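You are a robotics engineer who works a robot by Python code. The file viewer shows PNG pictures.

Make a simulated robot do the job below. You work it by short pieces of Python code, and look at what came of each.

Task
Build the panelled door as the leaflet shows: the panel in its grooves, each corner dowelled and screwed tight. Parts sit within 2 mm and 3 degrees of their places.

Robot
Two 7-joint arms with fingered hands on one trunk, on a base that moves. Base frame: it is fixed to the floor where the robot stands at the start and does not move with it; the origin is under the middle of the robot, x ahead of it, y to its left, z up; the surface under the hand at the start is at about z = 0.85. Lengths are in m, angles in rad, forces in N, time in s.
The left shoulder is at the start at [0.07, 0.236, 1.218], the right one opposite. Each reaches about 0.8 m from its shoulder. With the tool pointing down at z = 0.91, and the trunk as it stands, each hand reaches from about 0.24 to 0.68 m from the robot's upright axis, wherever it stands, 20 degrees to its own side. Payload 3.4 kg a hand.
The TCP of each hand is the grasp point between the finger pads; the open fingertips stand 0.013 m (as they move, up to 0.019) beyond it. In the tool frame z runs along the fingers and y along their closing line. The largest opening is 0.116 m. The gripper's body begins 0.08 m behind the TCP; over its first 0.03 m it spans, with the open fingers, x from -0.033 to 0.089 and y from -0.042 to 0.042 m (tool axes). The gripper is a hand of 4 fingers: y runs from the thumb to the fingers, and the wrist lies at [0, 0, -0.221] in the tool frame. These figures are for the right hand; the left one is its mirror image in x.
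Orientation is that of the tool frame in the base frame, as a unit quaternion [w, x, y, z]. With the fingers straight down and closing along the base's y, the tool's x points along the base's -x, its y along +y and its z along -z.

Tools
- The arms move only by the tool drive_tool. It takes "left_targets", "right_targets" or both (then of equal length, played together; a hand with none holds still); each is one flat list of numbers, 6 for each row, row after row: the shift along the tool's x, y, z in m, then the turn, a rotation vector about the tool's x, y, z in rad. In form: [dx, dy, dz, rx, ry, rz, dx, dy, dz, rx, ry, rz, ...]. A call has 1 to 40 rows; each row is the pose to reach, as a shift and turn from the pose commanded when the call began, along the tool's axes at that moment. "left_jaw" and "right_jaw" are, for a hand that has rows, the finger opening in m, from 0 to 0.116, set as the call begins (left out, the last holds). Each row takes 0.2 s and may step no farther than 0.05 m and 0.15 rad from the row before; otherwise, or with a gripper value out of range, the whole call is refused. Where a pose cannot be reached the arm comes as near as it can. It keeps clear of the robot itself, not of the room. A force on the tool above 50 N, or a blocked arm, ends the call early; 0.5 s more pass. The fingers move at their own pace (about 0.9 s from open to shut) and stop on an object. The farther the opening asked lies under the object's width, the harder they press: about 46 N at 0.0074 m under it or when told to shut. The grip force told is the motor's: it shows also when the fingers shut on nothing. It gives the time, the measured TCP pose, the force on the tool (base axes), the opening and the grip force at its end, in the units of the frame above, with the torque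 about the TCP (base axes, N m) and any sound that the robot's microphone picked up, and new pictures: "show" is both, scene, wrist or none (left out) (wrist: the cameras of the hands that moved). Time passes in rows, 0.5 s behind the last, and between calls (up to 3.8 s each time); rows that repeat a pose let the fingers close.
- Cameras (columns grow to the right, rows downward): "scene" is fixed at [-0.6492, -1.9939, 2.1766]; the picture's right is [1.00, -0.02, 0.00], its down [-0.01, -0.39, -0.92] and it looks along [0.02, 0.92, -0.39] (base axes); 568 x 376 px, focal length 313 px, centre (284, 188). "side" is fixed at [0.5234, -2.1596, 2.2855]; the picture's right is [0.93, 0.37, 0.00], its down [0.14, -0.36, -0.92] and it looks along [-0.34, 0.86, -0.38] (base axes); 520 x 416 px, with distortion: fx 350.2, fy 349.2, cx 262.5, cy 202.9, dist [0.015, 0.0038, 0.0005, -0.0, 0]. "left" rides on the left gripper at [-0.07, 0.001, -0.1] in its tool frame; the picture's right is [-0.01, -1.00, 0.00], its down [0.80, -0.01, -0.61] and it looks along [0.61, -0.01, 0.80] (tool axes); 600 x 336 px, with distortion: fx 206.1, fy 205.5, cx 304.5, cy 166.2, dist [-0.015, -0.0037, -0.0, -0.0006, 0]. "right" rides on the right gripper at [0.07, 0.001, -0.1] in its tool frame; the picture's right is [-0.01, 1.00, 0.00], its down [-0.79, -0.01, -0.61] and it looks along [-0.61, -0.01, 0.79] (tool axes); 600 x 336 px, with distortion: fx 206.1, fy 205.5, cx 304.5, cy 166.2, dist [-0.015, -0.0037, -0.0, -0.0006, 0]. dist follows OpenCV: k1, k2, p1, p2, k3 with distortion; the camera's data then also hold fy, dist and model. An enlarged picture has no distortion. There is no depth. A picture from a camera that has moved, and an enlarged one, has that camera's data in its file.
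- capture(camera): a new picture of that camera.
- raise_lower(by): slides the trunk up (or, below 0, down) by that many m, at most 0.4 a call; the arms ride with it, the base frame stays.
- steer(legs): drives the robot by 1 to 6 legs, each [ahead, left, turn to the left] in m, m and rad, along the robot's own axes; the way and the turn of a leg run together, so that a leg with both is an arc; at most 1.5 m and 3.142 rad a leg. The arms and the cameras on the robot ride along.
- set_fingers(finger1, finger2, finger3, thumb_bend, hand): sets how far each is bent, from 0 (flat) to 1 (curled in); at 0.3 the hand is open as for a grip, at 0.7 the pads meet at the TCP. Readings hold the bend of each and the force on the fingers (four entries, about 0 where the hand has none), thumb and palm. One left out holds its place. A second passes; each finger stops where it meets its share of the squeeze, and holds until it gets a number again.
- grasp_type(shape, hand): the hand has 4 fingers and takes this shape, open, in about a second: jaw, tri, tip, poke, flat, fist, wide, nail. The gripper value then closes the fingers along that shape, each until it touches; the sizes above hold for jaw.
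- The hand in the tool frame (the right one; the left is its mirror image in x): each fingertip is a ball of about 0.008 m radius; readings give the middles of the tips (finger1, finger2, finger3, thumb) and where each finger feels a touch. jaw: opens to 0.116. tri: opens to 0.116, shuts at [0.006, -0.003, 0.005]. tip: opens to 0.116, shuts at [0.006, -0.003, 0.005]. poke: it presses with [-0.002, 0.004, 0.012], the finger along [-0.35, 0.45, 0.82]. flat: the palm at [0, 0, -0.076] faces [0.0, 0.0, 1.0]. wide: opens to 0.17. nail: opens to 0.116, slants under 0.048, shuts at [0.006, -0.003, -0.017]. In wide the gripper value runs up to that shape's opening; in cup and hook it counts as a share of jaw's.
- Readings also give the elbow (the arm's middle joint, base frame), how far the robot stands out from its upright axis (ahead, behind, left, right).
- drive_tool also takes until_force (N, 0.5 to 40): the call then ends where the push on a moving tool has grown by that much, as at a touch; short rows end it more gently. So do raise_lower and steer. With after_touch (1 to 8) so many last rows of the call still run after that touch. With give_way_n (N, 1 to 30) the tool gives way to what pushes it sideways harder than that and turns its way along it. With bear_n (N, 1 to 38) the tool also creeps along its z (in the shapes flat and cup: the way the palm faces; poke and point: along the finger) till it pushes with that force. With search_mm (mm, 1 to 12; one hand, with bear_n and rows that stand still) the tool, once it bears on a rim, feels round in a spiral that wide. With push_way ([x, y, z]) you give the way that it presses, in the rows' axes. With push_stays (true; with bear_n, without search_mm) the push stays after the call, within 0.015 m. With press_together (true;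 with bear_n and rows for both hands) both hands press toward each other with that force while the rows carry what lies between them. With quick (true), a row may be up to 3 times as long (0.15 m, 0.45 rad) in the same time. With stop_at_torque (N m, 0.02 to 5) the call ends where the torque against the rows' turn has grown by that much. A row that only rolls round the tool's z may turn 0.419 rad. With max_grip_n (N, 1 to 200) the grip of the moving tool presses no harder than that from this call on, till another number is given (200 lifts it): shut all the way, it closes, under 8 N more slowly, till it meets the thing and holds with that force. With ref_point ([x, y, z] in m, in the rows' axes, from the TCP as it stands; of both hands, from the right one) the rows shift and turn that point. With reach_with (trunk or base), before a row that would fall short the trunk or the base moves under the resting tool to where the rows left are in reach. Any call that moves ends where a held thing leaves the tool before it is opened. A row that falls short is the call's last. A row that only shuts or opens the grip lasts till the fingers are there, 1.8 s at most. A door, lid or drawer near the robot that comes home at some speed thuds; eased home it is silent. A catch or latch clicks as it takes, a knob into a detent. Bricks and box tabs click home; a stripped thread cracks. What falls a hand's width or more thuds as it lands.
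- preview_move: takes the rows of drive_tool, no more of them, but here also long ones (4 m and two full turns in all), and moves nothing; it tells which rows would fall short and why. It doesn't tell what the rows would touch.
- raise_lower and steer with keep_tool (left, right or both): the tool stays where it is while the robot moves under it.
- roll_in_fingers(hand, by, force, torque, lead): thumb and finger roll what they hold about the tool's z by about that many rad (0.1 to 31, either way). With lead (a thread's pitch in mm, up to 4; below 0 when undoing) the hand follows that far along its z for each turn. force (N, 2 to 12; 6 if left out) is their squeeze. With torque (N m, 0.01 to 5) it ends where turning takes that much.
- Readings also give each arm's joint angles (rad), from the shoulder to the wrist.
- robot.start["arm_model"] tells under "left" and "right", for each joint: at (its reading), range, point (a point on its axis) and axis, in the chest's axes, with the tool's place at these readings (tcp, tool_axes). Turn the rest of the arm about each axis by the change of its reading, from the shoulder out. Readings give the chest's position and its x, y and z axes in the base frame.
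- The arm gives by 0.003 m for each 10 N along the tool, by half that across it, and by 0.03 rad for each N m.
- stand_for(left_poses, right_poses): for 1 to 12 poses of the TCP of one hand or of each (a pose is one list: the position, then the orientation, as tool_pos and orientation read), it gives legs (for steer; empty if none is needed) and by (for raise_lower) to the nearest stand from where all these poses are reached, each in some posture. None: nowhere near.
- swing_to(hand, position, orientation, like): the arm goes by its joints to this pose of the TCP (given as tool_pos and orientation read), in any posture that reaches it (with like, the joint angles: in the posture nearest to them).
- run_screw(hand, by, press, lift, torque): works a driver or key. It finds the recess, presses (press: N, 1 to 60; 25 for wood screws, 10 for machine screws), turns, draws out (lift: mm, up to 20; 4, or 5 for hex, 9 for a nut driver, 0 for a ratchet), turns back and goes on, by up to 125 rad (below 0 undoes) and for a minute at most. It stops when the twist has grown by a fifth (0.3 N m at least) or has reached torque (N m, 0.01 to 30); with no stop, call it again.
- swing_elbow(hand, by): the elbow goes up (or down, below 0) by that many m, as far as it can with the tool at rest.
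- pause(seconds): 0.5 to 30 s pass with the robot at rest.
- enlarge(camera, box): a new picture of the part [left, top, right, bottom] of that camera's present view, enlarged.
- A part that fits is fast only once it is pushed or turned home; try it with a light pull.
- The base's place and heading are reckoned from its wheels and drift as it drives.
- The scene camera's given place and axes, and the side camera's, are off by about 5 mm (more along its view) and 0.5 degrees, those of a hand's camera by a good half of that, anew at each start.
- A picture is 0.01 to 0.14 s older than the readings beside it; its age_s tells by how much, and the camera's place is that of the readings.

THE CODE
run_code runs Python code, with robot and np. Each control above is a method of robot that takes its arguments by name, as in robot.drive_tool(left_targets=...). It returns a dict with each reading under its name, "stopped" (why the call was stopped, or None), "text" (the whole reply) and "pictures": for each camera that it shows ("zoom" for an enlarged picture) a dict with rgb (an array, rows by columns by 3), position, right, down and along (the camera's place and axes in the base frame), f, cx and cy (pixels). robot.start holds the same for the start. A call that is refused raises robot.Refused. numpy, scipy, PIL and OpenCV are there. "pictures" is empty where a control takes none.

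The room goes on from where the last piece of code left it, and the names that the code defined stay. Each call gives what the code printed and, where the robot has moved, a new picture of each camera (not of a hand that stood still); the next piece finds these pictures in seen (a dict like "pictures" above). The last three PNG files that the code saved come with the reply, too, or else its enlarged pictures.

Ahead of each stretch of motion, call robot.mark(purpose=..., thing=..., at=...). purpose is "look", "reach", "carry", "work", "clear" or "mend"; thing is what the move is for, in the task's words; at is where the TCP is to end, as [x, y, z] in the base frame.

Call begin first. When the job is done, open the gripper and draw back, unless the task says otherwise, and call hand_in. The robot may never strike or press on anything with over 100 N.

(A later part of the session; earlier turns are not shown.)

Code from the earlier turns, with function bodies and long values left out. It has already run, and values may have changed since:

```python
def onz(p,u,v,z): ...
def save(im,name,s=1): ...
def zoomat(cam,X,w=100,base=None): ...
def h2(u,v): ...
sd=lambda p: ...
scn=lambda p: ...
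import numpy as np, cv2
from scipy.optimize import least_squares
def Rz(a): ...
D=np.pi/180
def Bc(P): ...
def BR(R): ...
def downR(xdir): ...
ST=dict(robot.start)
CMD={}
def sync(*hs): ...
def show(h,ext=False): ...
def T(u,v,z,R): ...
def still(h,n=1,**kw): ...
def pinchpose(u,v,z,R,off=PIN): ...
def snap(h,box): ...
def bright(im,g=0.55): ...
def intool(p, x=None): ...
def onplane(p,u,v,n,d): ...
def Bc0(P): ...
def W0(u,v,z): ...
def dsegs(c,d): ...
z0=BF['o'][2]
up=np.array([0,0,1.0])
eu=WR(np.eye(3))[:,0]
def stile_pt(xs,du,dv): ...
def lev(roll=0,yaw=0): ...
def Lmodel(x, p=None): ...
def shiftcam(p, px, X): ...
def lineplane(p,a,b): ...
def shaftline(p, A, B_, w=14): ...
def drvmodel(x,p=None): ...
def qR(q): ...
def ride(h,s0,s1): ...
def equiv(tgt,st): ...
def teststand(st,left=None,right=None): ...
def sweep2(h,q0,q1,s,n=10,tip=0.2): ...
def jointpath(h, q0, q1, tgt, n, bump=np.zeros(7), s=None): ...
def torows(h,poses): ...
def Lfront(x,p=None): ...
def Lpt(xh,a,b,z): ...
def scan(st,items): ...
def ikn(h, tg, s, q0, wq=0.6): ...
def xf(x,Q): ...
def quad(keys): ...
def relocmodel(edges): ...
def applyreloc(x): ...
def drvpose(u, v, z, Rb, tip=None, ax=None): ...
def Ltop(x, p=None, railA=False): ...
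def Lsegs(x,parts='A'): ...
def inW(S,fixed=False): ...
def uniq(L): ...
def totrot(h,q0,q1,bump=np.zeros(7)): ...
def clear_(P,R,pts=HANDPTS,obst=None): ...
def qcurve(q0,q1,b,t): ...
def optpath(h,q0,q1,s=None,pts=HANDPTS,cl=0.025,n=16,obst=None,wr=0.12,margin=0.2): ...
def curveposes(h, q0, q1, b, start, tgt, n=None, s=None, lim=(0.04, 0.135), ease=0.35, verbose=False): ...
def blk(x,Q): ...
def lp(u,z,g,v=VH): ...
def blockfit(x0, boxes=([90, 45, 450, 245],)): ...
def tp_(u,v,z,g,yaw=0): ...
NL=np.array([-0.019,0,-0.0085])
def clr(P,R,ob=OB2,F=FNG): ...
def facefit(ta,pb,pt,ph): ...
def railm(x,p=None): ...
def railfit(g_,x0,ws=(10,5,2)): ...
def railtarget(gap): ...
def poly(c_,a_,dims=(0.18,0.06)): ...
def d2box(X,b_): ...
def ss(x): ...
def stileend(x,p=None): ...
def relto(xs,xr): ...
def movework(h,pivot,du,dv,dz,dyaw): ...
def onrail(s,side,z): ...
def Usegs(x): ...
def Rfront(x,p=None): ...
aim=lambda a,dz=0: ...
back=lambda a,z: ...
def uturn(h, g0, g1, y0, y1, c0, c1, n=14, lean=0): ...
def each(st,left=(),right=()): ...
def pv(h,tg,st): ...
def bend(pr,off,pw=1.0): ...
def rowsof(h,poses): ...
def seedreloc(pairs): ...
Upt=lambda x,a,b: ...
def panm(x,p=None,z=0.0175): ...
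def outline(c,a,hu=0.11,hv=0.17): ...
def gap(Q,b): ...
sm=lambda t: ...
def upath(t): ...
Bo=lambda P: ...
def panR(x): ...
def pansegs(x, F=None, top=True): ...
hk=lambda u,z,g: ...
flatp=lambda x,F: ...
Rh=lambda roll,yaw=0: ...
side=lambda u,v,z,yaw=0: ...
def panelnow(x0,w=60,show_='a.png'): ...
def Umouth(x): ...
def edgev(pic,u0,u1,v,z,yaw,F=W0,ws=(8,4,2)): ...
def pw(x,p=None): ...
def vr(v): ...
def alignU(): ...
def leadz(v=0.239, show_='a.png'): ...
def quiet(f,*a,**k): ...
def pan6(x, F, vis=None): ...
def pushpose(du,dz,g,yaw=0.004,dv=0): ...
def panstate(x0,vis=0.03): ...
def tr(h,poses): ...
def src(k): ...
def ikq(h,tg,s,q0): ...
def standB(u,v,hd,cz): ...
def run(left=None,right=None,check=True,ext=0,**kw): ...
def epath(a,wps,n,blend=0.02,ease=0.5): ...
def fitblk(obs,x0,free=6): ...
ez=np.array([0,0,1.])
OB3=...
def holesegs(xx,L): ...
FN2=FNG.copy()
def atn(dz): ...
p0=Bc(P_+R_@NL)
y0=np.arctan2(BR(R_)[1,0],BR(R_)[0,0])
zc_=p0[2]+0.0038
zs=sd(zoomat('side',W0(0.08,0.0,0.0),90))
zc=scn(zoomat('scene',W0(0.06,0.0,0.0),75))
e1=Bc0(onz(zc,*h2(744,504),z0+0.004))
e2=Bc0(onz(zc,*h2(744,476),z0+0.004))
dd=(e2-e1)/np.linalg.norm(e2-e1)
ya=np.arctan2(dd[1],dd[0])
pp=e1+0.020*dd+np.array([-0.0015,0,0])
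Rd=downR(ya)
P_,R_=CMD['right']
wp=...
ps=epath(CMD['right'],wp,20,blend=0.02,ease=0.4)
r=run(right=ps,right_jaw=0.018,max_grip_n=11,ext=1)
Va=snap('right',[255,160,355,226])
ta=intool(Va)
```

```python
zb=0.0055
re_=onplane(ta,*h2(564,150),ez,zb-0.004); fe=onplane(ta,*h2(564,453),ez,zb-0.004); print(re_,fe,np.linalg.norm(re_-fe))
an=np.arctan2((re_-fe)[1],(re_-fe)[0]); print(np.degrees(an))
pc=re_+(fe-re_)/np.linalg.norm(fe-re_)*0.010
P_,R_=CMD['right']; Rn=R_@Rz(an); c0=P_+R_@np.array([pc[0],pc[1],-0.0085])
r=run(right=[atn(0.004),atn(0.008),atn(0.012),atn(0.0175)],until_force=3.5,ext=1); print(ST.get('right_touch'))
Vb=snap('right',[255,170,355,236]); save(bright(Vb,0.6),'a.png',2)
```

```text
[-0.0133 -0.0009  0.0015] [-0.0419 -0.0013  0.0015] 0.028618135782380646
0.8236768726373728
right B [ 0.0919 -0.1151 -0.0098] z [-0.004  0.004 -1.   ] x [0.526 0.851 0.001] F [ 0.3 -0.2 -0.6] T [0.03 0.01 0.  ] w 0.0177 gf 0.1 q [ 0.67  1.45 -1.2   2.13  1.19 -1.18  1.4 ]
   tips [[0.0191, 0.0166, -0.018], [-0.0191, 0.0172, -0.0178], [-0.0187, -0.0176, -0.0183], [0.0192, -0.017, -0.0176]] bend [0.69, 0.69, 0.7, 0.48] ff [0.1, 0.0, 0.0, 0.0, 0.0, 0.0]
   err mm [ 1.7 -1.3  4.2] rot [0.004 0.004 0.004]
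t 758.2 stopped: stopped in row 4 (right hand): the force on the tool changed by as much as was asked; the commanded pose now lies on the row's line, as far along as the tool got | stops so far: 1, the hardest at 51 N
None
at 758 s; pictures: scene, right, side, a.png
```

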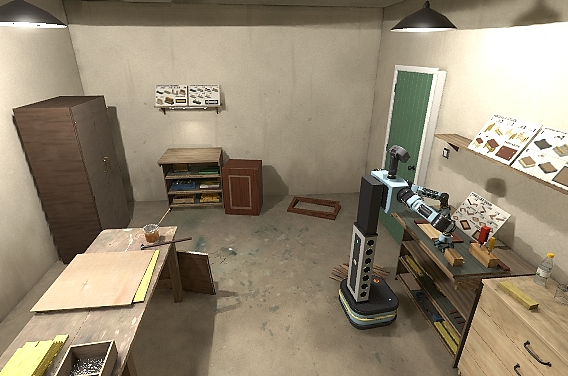

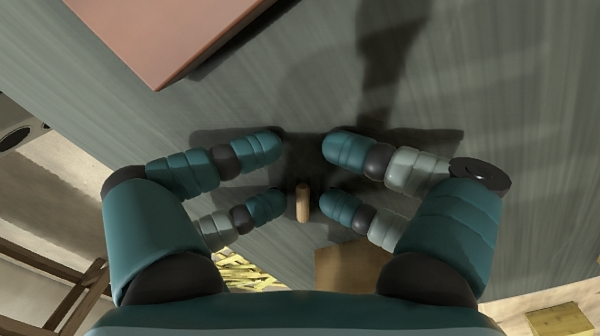

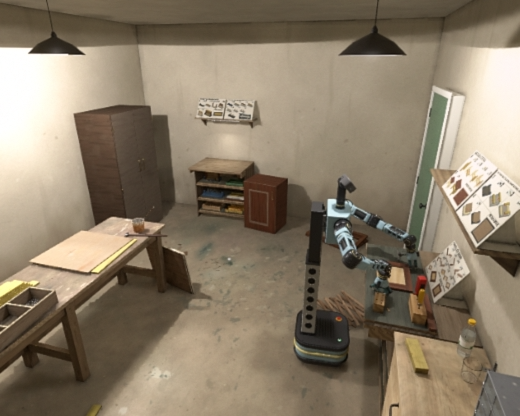

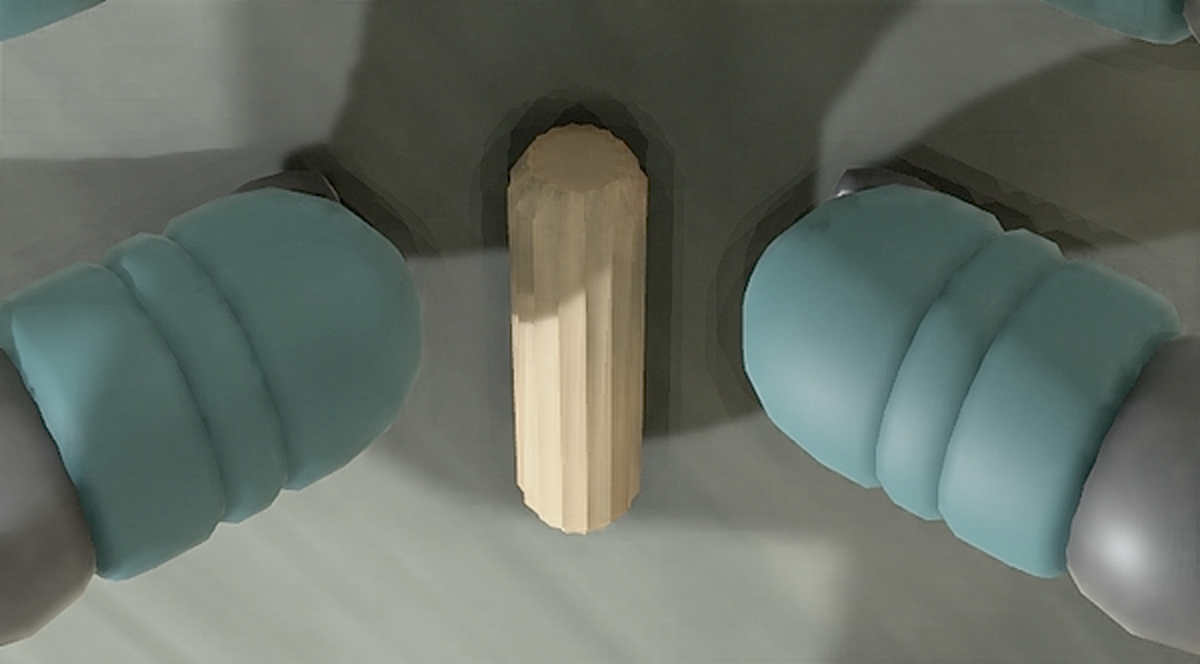

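```python
tb=intool(Vb); print(onplane(tb,*h2(577,158),ez,-0.0128))
r=still('right',7,right_jaw=0.0,max_grip_n=11,bear_n=1.5); print(ST.get('right_touch'),ST['right_mean force']); sync('right')
Vc=snap('right',[255,170,355,236]); save(bright(Vc,0.6),'a.png',1)
P_,R_=CMD['right']; p0=Bc(P_+R_@NL); y0=np.arctan2(BR(R_)[1,0],BR(R_)[0,0]); print(p0,np.degrees(y0)); zc_=p0[2]
wp=[pinchpose(0.066,-0.134,zc_,downR(98*D),NL),pinchpose(0.043,-0.119,zc_,downR(145*D),NL),pinchpose(0.035,-0.075,zc_,downR(np.pi),NL),pinchpose(0.035,0.0,zc_,downR(np.pi),NL)]
ps=epath(CMD['right'],wp,22,blend=0.03,ease=0.1); torows('right',ps); print([min(clr(P,R,OB3).values()) for P,R in ps])
assert min(ST['right_finger forces'][1:3])>2
robot.mark(purpose='carry',thing='third dowel to the left rail',at=[float(x) for x in pinchpose(0.042,0.248,0,downR(np.pi),NL)[0]])
r=run(right=ps,bear_n=2,ext=1); print(ST.get('right_touch'))
Va=snap('right',[245,165,365,255]); save(bright(Va,0.6),'b.png',2)
```

```text
[-0.0095  0.0001 -0.0128]
right B [ 0.0913 -0.1152 -0.0081] z [-0.006  0.004 -1.   ] x [ 0.526  0.851 -0.   ] F [-0.1  0.5  3.5] T [-0.01  0.03  0.02] w 0.0 gf 4.9 q [ 0.67  1.45 -1.2   2.13  1.19 -1.18  1.4 ]
   tips [[0.0182, 0.0072, -0.0188], [-0.0194, 0.0076, -0.0186], [-0.0187, -0.0065, -0.0191], [0.0192, -0.0061, -0.0182]] bend [0.76, 0.76, 0.76, 0.54] ff [0.0, 3.0, 3.4, 0.0, 0.1, 0.0]
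stopped: None | right joints allow a turn about the tool's z of: [1.571, -4.363] | stops so far: 1, the hardest at 51 N
[None, [-0.0184, 0.0024, -0.0134], [-0.0193, -0.0029, -0.0125], None] [0.09, -0.19, 2.02]
[ 0.0814 -0.1314  0.0004] 58.28330658443741
right max step 0.033 0.112
[0.021, 0.025, 0.028, 0.027, 0.027, 0.027, 0.028, 0.023, 0.018, 0.013, 0.009, 0.008, 0.013, 0.018, 0.01, 0.007, 0.01, 0.017, 0.023, 0.018, 0.012, 0.011]
right B [ 0.0157  0.0001 -0.0083] z [ 0.006 -0.004 -1.   ] x [-1.     0.003 -0.006] F [2.  0.  2.4] T [ 0.01 -0.05 -0.02] w 0.0 gf 10.0 q [ 0.57  1.2  -1.24  2.4   0.87 -1.42 -0.26]
   tips [[0.019, 0.0062, -0.0186], [-0.0194, 0.0076, -0.0186], [-0.0187, -0.0065, -0.0191], [0.0185, -0.0051, -0.0193]] bend [0.77, 0.75, 0.76, 0.55] ff [0.0, 8.7, 9.3, 0.0, 0.0, 0.0]
   err mm [-0.3  0.1 -0.2] rot [-0.004 -0.006 -0.003]
t 765.5 stopped: None | stops so far: 1, the hardest at 51 N
[None, [-0.0191, 0.0049, -0.0128], [-0.0189, -0.0031, -0.0114], None]
at 766 s; pictures: scene, right, side, a.png, b.png
```

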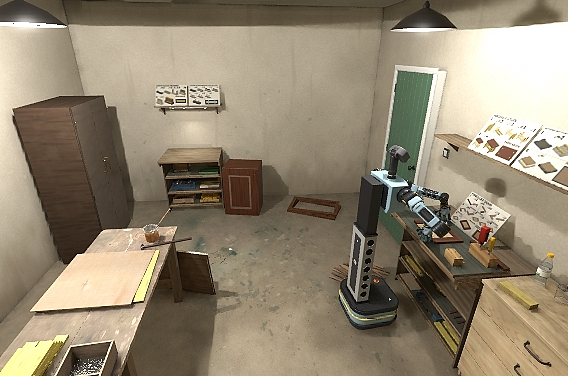

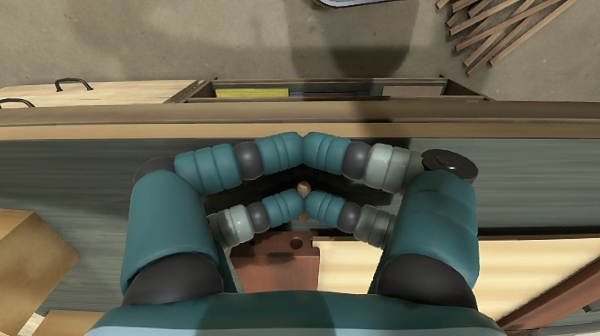

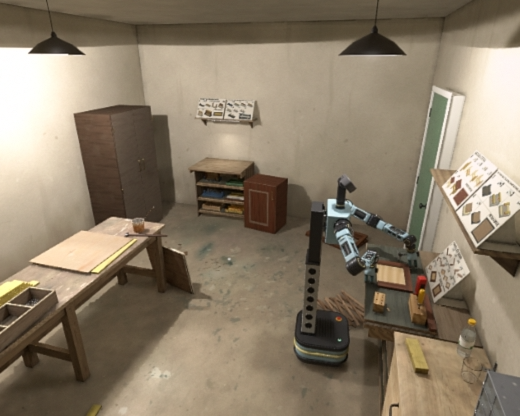

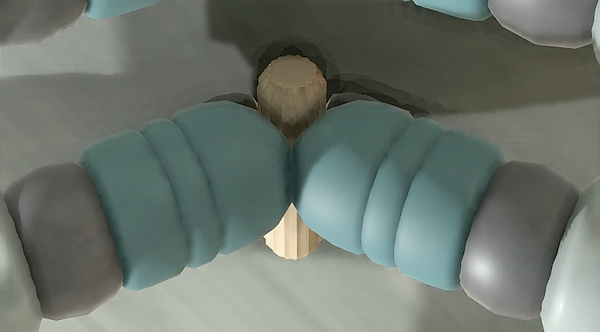

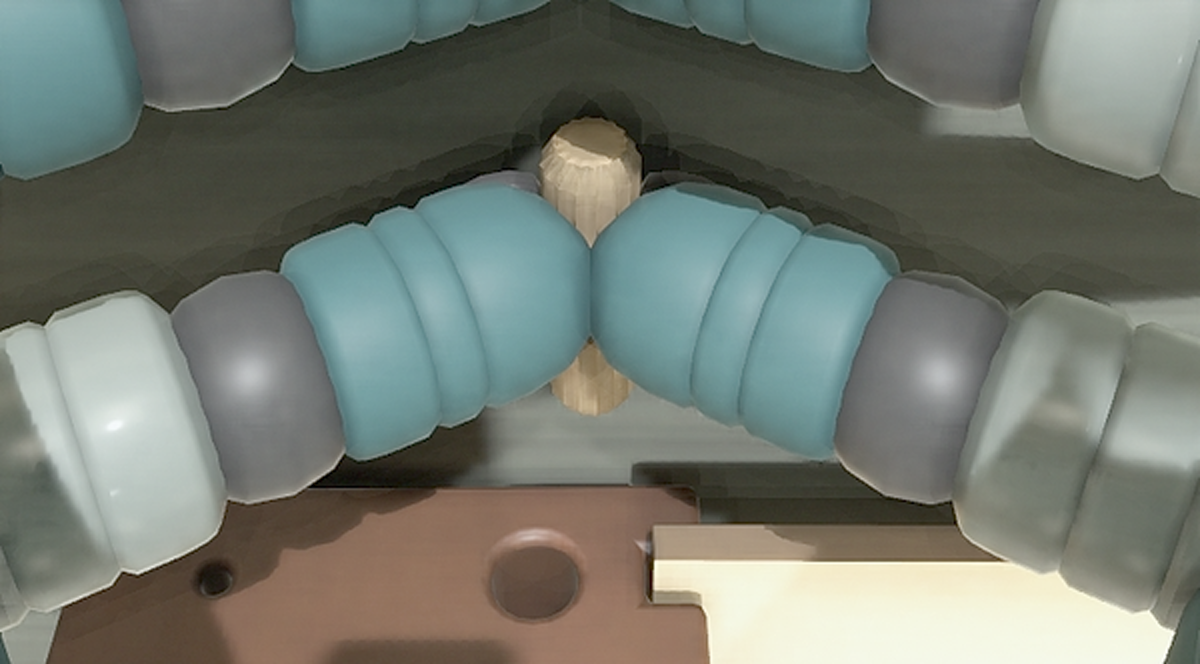

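```python
ta=intool(Va); zb=-0.0073
fb=onplane(ta,*h2(540,488),ez,zb); print('face bottom',fb,'hole',onplane(ta,*h2(534,577),np.array([1,0,0]),fb[0]),'rear',onplane(ta,*h2(590,141),ez,zb-0.004))
P_,R_=CMD['right']; p0=Bc(P_+R_@NL); zc_=p0[2]; print(p0,'face u',p0[0]+(-0.019-fb[0]))
wp=[pinchpose(0.037,0.18,zc_-0.001,downR(np.pi+0.003),NL),pinchpose(0.043,0.2455,zc_-0.0015,downR(np.pi+0.003),NL)]
ps=epath(CMD['right'],wp,13,blend=0.03,ease=0.5); torows('right',ps)
r=run(right=ps,bear_n=2,ext=1); print(ST.get('right_touch'))
Va=snap('right',[245,165,365,255]); save(bright(Va,0.6),'b.png',2)
```

```text
face bottom [-0.0613 -0.0049 -0.0073] hole [-0.0613 -0.0052 -0.0173] rear [-0.0097  0.0006 -0.0113]
[0.0346 0.     0.0003] face u 0.07687626364690045
right max step 0.024 0.001
right B [ 0.0245  0.2457 -0.0099] z [ 0.004 -0.    -1.   ] x [-1.    -0.001 -0.004] F [ 0.7 -1.2  1.1] T [ 0.   -0.07 -0.03] w 0.0 gf 10.8 q [ 0.72  0.22 -1.35  1.86  0.75 -1.76 -0.01]
   tips [[0.019, 0.0062, -0.0186], [-0.0194, 0.0076, -0.0186], [-0.0187, -0.0065, -0.0191], [0.0185, -0.0051, -0.0193]] bend [0.77, 0.76, 0.76, 0.55] ff [0.0, 9.0, 10.2, 0.1, 0.1, 0.0]
   err mm [ 0.5  0.2 -0.2] rot [-0.    -0.004 -0.002]
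t 768.6 stopped: None | stops so far: 1, the hardest at 51 N
[None, [-0.0184, 0.004, -0.0124], [-0.0184, -0.0028, -0.0121], None]
at 769 s; pictures: scene, right, side, b.png
```

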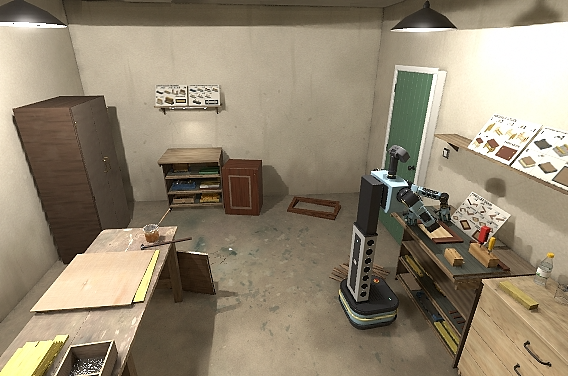

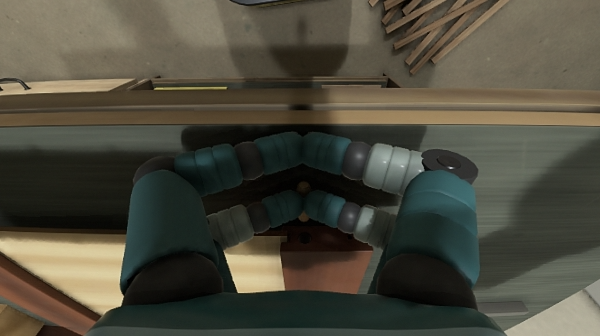

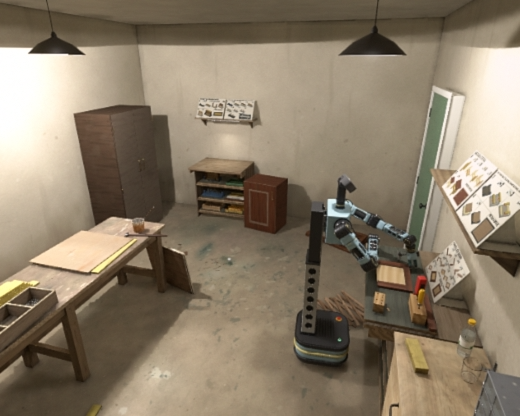

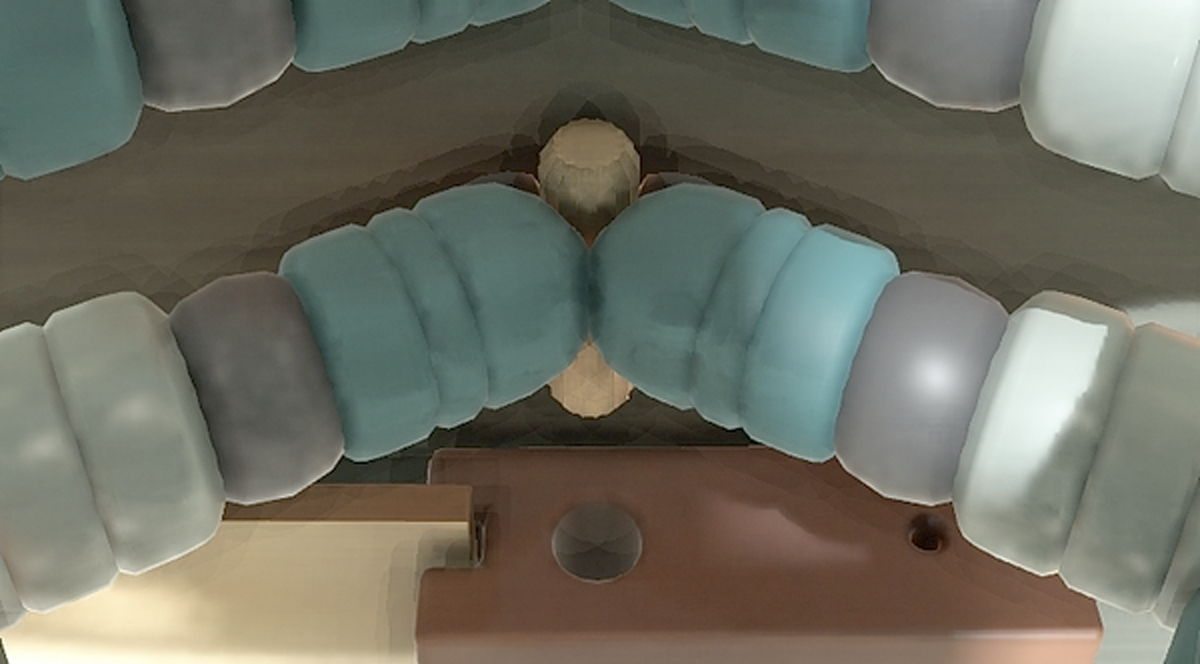

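```python
ta=intool(Va); zb=-0.0073; ex=np.array([1.,0,0])
fb=onplane(ta,*h2(597,449),ez,zb); hl=onplane(ta,*h2(597,542),ex,fb[0]); rr_=onplane(ta,*h2(589,142),ez,zb-0.004); fr=onplane(ta,*h2(591,385),ez,zb-0.0045)
print('face',fb,'hole',hl,'rear',rr_,'front',fr,'top edge',onplane(ta,*h2(597,633),ex,fb[0]))
gap=(rr_[0]-0.030)-fb[0]; dy=hl[1]-fr[1]; print('gap',gap,'dy',dy)
P_,R_=CMD['right']; g1=gap-0.005
wp=[(-g1*0.5,dy*0.5,0),(-g1,dy,0),(-g1,dy,-0.004),(-g1-0.0005,dy,-0.0068),(-g1-0.0025,dy,-0.0068),(-g1-0.0055,dy,-0.0068),(-g1-0.009,dy,-0.0068),(-g1-0.0125,dy,-0.0068),(-g1-0.0155,dy,-0.0068)]
robot.mark(purpose='work',thing='third dowel into the left rail',at=[float(x) for x in P_+R_@wp[-1]])
r=run(right=[(P_+R_@w,R_) for w in wp],ext=1); show('left',1); print(ST.get('right_touch'))
Va=snap('right',[255,160,355,245]); ta=intool(Va); save(bright(Va,0.6),'a.png',2); save(zoomat('scene',W0(0.06,0.25,0.01),26),'b.png',2)
```

```text
face [-0.0548  0.001  -0.0073] hole [-0.0548  0.001  -0.0177] rear [-0.0098  0.0005 -0.0113] front [-0.0392  0.0005 -0.0118] top edge [-0.0548  0.001  -0.0269]
gap 0.015043498734034114 dy 0.0004705792166721089
right B [ 0.0475  0.2481 -0.0018] z [-0.006  0.002 -1.   ] x [-1.    -0.005  0.006] F [-8.3  0.3  4.7] T [ 0.   -0.18 -0.02] w 0.0 gf 10.8 q [ 0.75  0.22 -1.31  1.8   0.79 -1.75 -0.06]
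   tips [[0.019, 0.0062, -0.0186], [-0.0194, 0.0076, -0.0186], [-0.0187, -0.0065, -0.0191], [0.0185, -0.0051, -0.0193]] bend [0.77, 0.75, 0.76, 0.55] ff [0.0, 11.2, 10.8, 0.0, 0.0, 0.0]
   err mm [-2.6  1.9  1.2] rot [0.002 0.01  0.004]
t 770.9 stopped: None | stops so far: 1, the hardest at 51 N
left B [0.3239 0.249  0.0203] z [ 0.242 -0.002 -0.97 ] x [ 0.97  -0.002  0.242] F [ 4.2 -0.3  1.1] T [-0.   -0.05  0.  ] w 0.0114 gf 0.2 q [ 1.15 -0.04 -1.25  0.78  0.89 -1.3  -0.88]
   tips [[-0.0195, 0.0146, 0.0044], [0.0188, 0.014, 0.005], [0.0191, -0.0146, 0.0055], [-0.0186, -0.0136, 0.0057]] bend [0.66, 0.66, 0.66, 0.66] ff [2.2, 0.0, 0.0, 0.0, 2.6, 0.0]
[None, [-0.0171, 0.0045, -0.0126], [-0.0204, -0.0033, -0.0124], None]
at 771 s; pictures: scene, right, side, a.png, b.png
```

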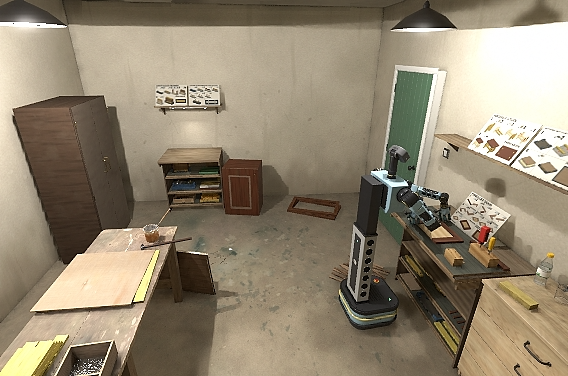

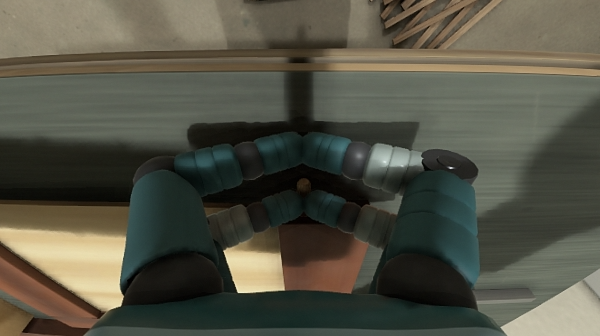

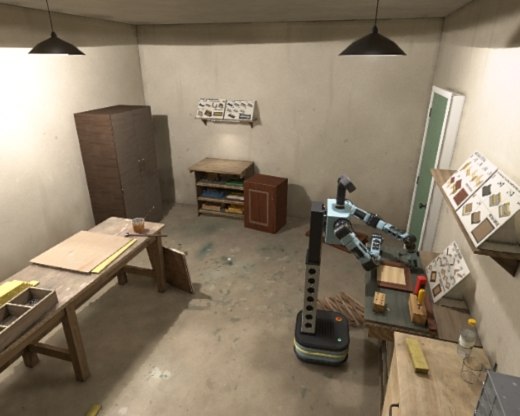

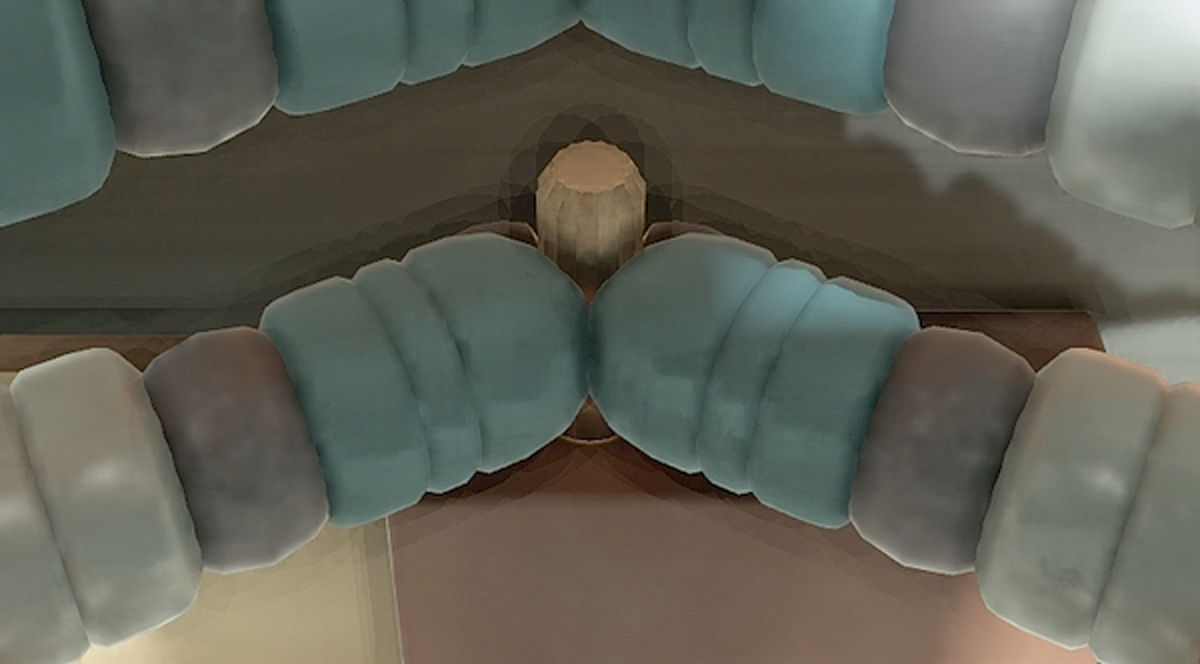

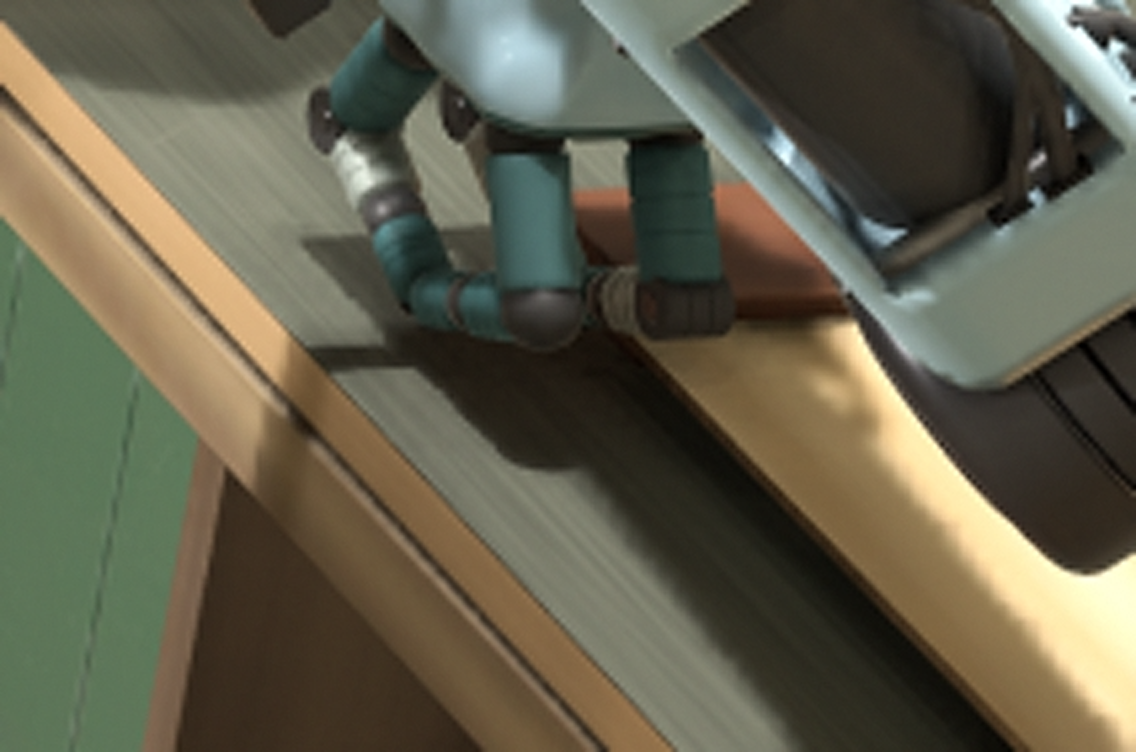

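```python
def faceloc(ta,pb,pt):
    # face x and board z in the tool frame from its bottom and top edge pixels
    f=lambda x:[onplane(ta,*h2(*pb),ex,x[0])[2]-x[1],onplane(ta,*h2(*pt),ex,x[0])[2]-(x[1]-0.02)]
    return least_squares(f,[-0.03,0.0]).x
print(faceloc(ta,(1000,311),(590,497)))
for zb in (-0.0012,): 
    fb=onplane(ta,*h2(1000,311),ez,zb); print(fb,onplane(ta,*h2(590,497),ez,zb-0.02),'hole top',onplane(ta,*h2(591,441),ex,fb[0]))
rr_=onplane(ta,*h2(591,167),ez,-0.0113); print('rear',rr_,'depth',fb[0]-(rr_[0]-0.03))
```

```text
[-0.0349 -0.0002]
[-0.0338  0.0369 -0.0012] [-0.0336  0.0005 -0.0212] hole top [-0.0338  0.0006 -0.0155]
rear [-0.0075  0.0007 -0.0113] depth 0.0037024633673691243
at 771 s; pictures: none, as the robot has not moved
```

```python
P_,R_=CMD['right']
r=run(right=[(P_+R_@w,R_) for w in [(-0.002,0,-0.0004),(-0.0045,0,-0.0006),(-0.007,0,-0.0006)]],ext=1); show('left',1); print(ST.get('right_touch'))
Va=snap('right',[255,160,355,245]); ta=intool(Va); save(bright(Va,0.6),'a.png',2)
```

```text
right B [ 0.0547  0.2477 -0.0011] z [-0.006  0.002 -1.   ] x [-1.    -0.003  0.006] F [-7.8 -1.4  2. ] T [-0.   -0.14 -0.09] w 0.0 gf 11.4 q [ 0.76  0.21 -1.31  1.78  0.8  -1.75 -0.08]
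   tips [[0.019, 0.0062, -0.0186], [-0.0194, 0.0076, -0.0186], [-0.0187, -0.0065, -0.0191], [0.0185, -0.0051, -0.0193]] bend [0.77, 0.76, 0.76, 0.55] ff [0.0, 8.8, 11.9, 0.1, 0.0, 0.0]
   err mm [-2.4  1.5  1.3] rot [0.002 0.01  0.002]
t 771.9 stopped: None | stops so far: 1, the hardest at 51 N
left B [0.325  0.2483 0.0193] z [ 0.243 -0.    -0.97 ] x [ 0.97  -0.004  0.243] F [7.  0.  0.2] T [-0.02  0.03 -0.05] w 0.0114 gf 0.1 q [ 1.15 -0.04 -1.25  0.78  0.89 -1.3  -0.88]
   tips [[-0.0195, 0.0146, 0.0044], [0.0188, 0.014, 0.005], [0.0191, -0.0146, 0.0055], [-0.0191, -0.0142, 0.0053]] bend [0.66, 0.66, 0.66, 0.66] ff [2.2, 0.0, 0.1, 0.0, 4.4, 0.1]
[None, [-0.0173, 0.004, -0.0118], [-0.0218, -0.0042, -0.0127], None]
at 772 s; pictures: scene, right, side, a.png
```

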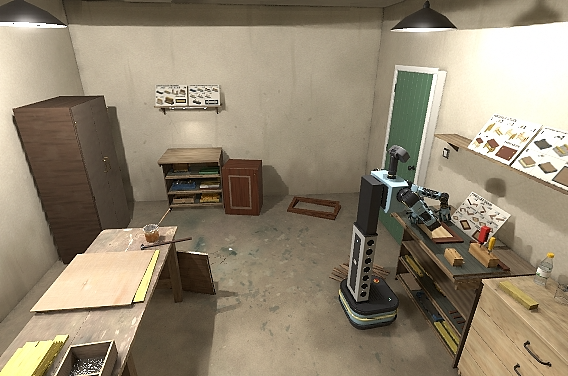

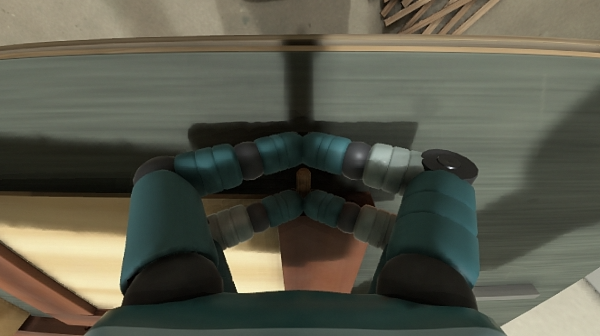

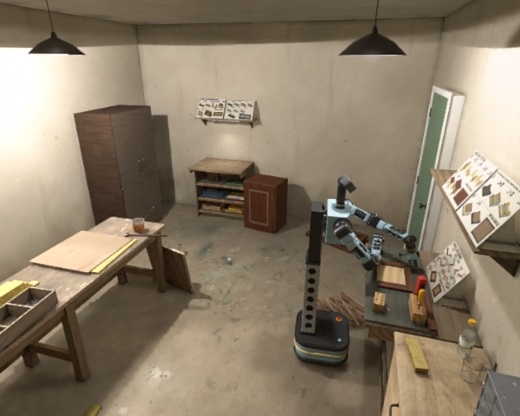

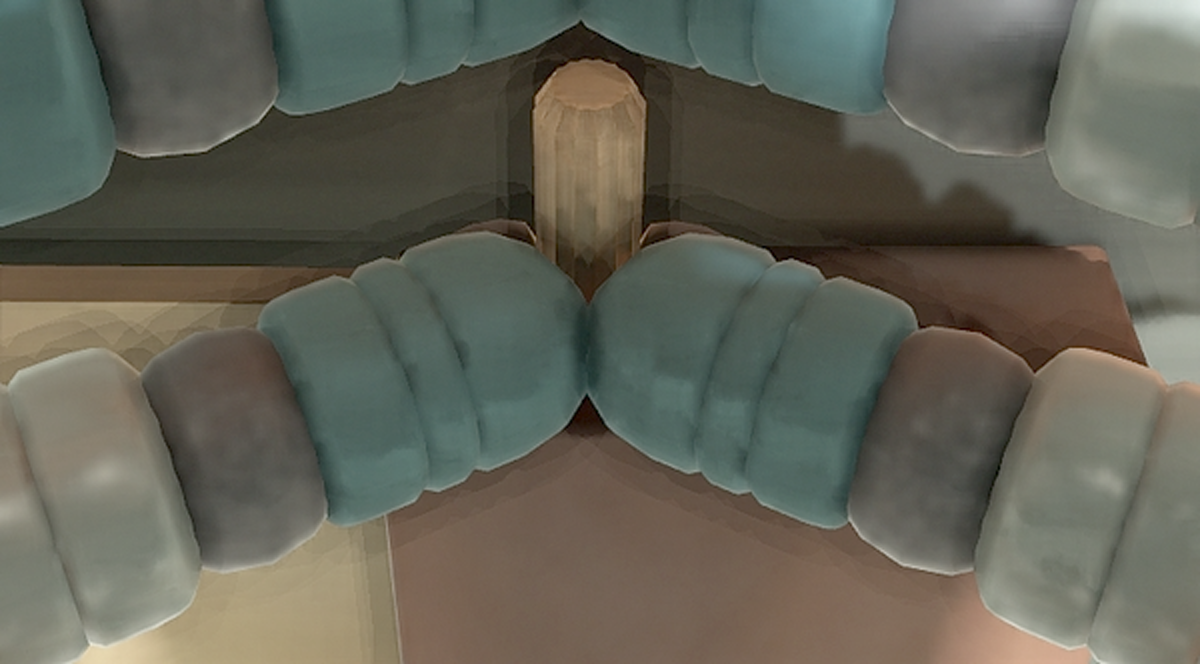

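```python
zb=-0.0008
fb=onplane(ta,*h2(1000,247),ez,zb); print(fb, 'rail inner top edge',onplane(ta,*h2(390,600),ez,zb-0.02),'panel edge',onplane(ta,*h2(100,301),ez,zb-0.0115),onplane(ta,*h2(100,265),ez,zb-0.0075))
for zz in(-0.0108,-0.0113,-0.0118):
    rr_=onplane(ta,*h2(589,84),ez,zz); print('rear',rr_,'depth',fb[0]-(rr_[0]-0.03))
Vz=snap('right',[283,160,323,205]); save(bright(Vz,0.5),'a.png',2)
save(bright(zoomat('scene',W0(0.06,0.25,0.01),20),0.6),'b.png',2)
Vl=snap('left',[200,0,600,150]); save(Vl,'c.png',2)
```

```text
[-0.0263  0.0359 -0.0008] rail inner top edge [-0.048  -0.0166 -0.0208] panel edge [-0.0205 -0.038  -0.0123] [-0.0206 -0.0389 -0.0083]
rear [-0.0001  0.0006 -0.0108] depth 0.003764828201099968
rear [ 0.0003  0.0007 -0.0113] depth 0.0033637409303382687
rear [ 0.0008  0.0007 -0.0118] depth 0.0029626536595765696
at 772 s; pictures: a.png, b.png, c.png
```

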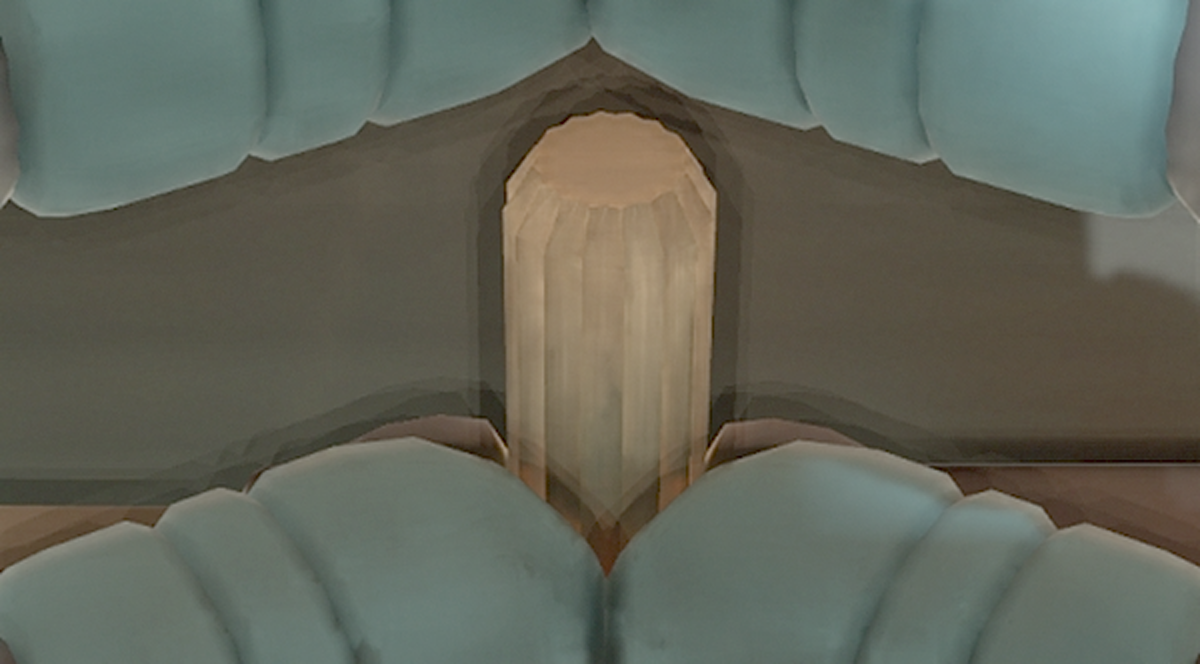

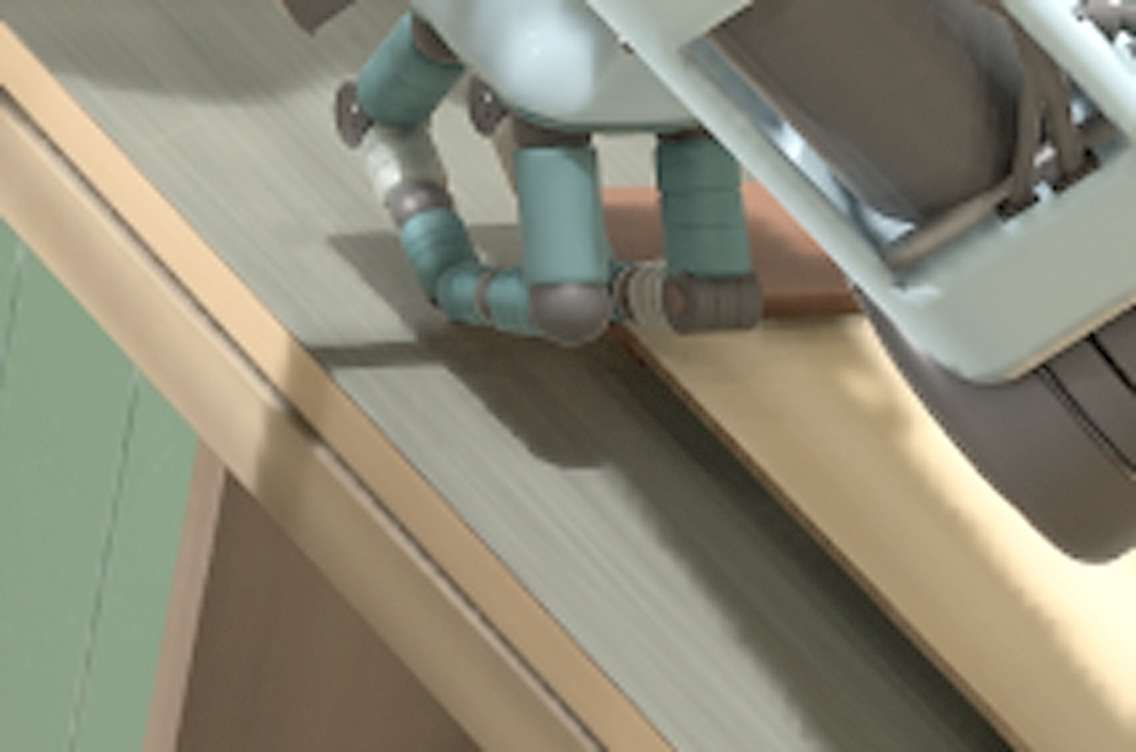

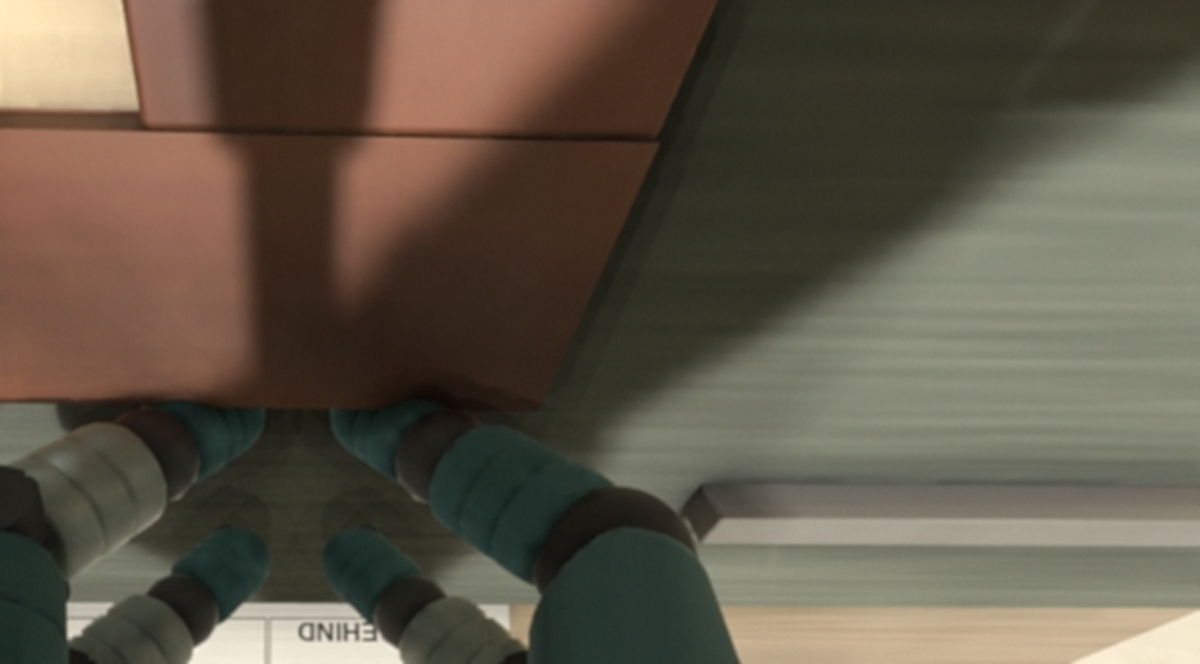

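```python
P_,R_=CMD['right']; back=0.0003+0.019+0.0145+0.002
wp=[(0.001,0,0),(0.003,0,0),(0.012,0.0006,0.001),(0.024,0.001,0.003),(back,0.001,0.0052)]
robot.mark(purpose='reach',thing='rear end of the third dowel',at=[float(x) for x in P_+R_@wp[-1]])
r=run(right=[(P_+R_@w,R_) for w in wp],right_jaw=0.02,ext=1)
Va=snap('right',[255,165,355,250]); ta=intool(Va); save(bright(Va,0.6),'a.png',2); save(bright(zoomat('scene',W0(0.06,0.25,0.01),20),0.6),'b.png',2)
```

```text
right B [ 0.0209  0.247  -0.0067] z [-0.004  0.002 -1.   ] x [-1.    -0.003  0.004] F [ 1.1  0.2 -0.1] T [-0.   -0.01  0.02] w 0.0197 gf 0.1 q [ 0.71  0.22 -1.35  1.87  0.75 -1.77 -0.  ]
   tips [[0.0191, 0.0179, -0.0169], [-0.0191, 0.0181, -0.0165], [-0.019, -0.0181, -0.0174], [0.0194, -0.0181, -0.0171]] bend [0.68, 0.68, 0.68, 0.48] ff [0.0, 0.0, 0.1, 0.0, 0.0, 0.0]
   err mm [-0.3 -0.1  1. ] rot [0.002 0.008 0.002]
t 774.1 stopped: None | stops so far: 1, the hardest at 51 N
at 774 s; pictures: scene, right, side, a.png, b.png
```

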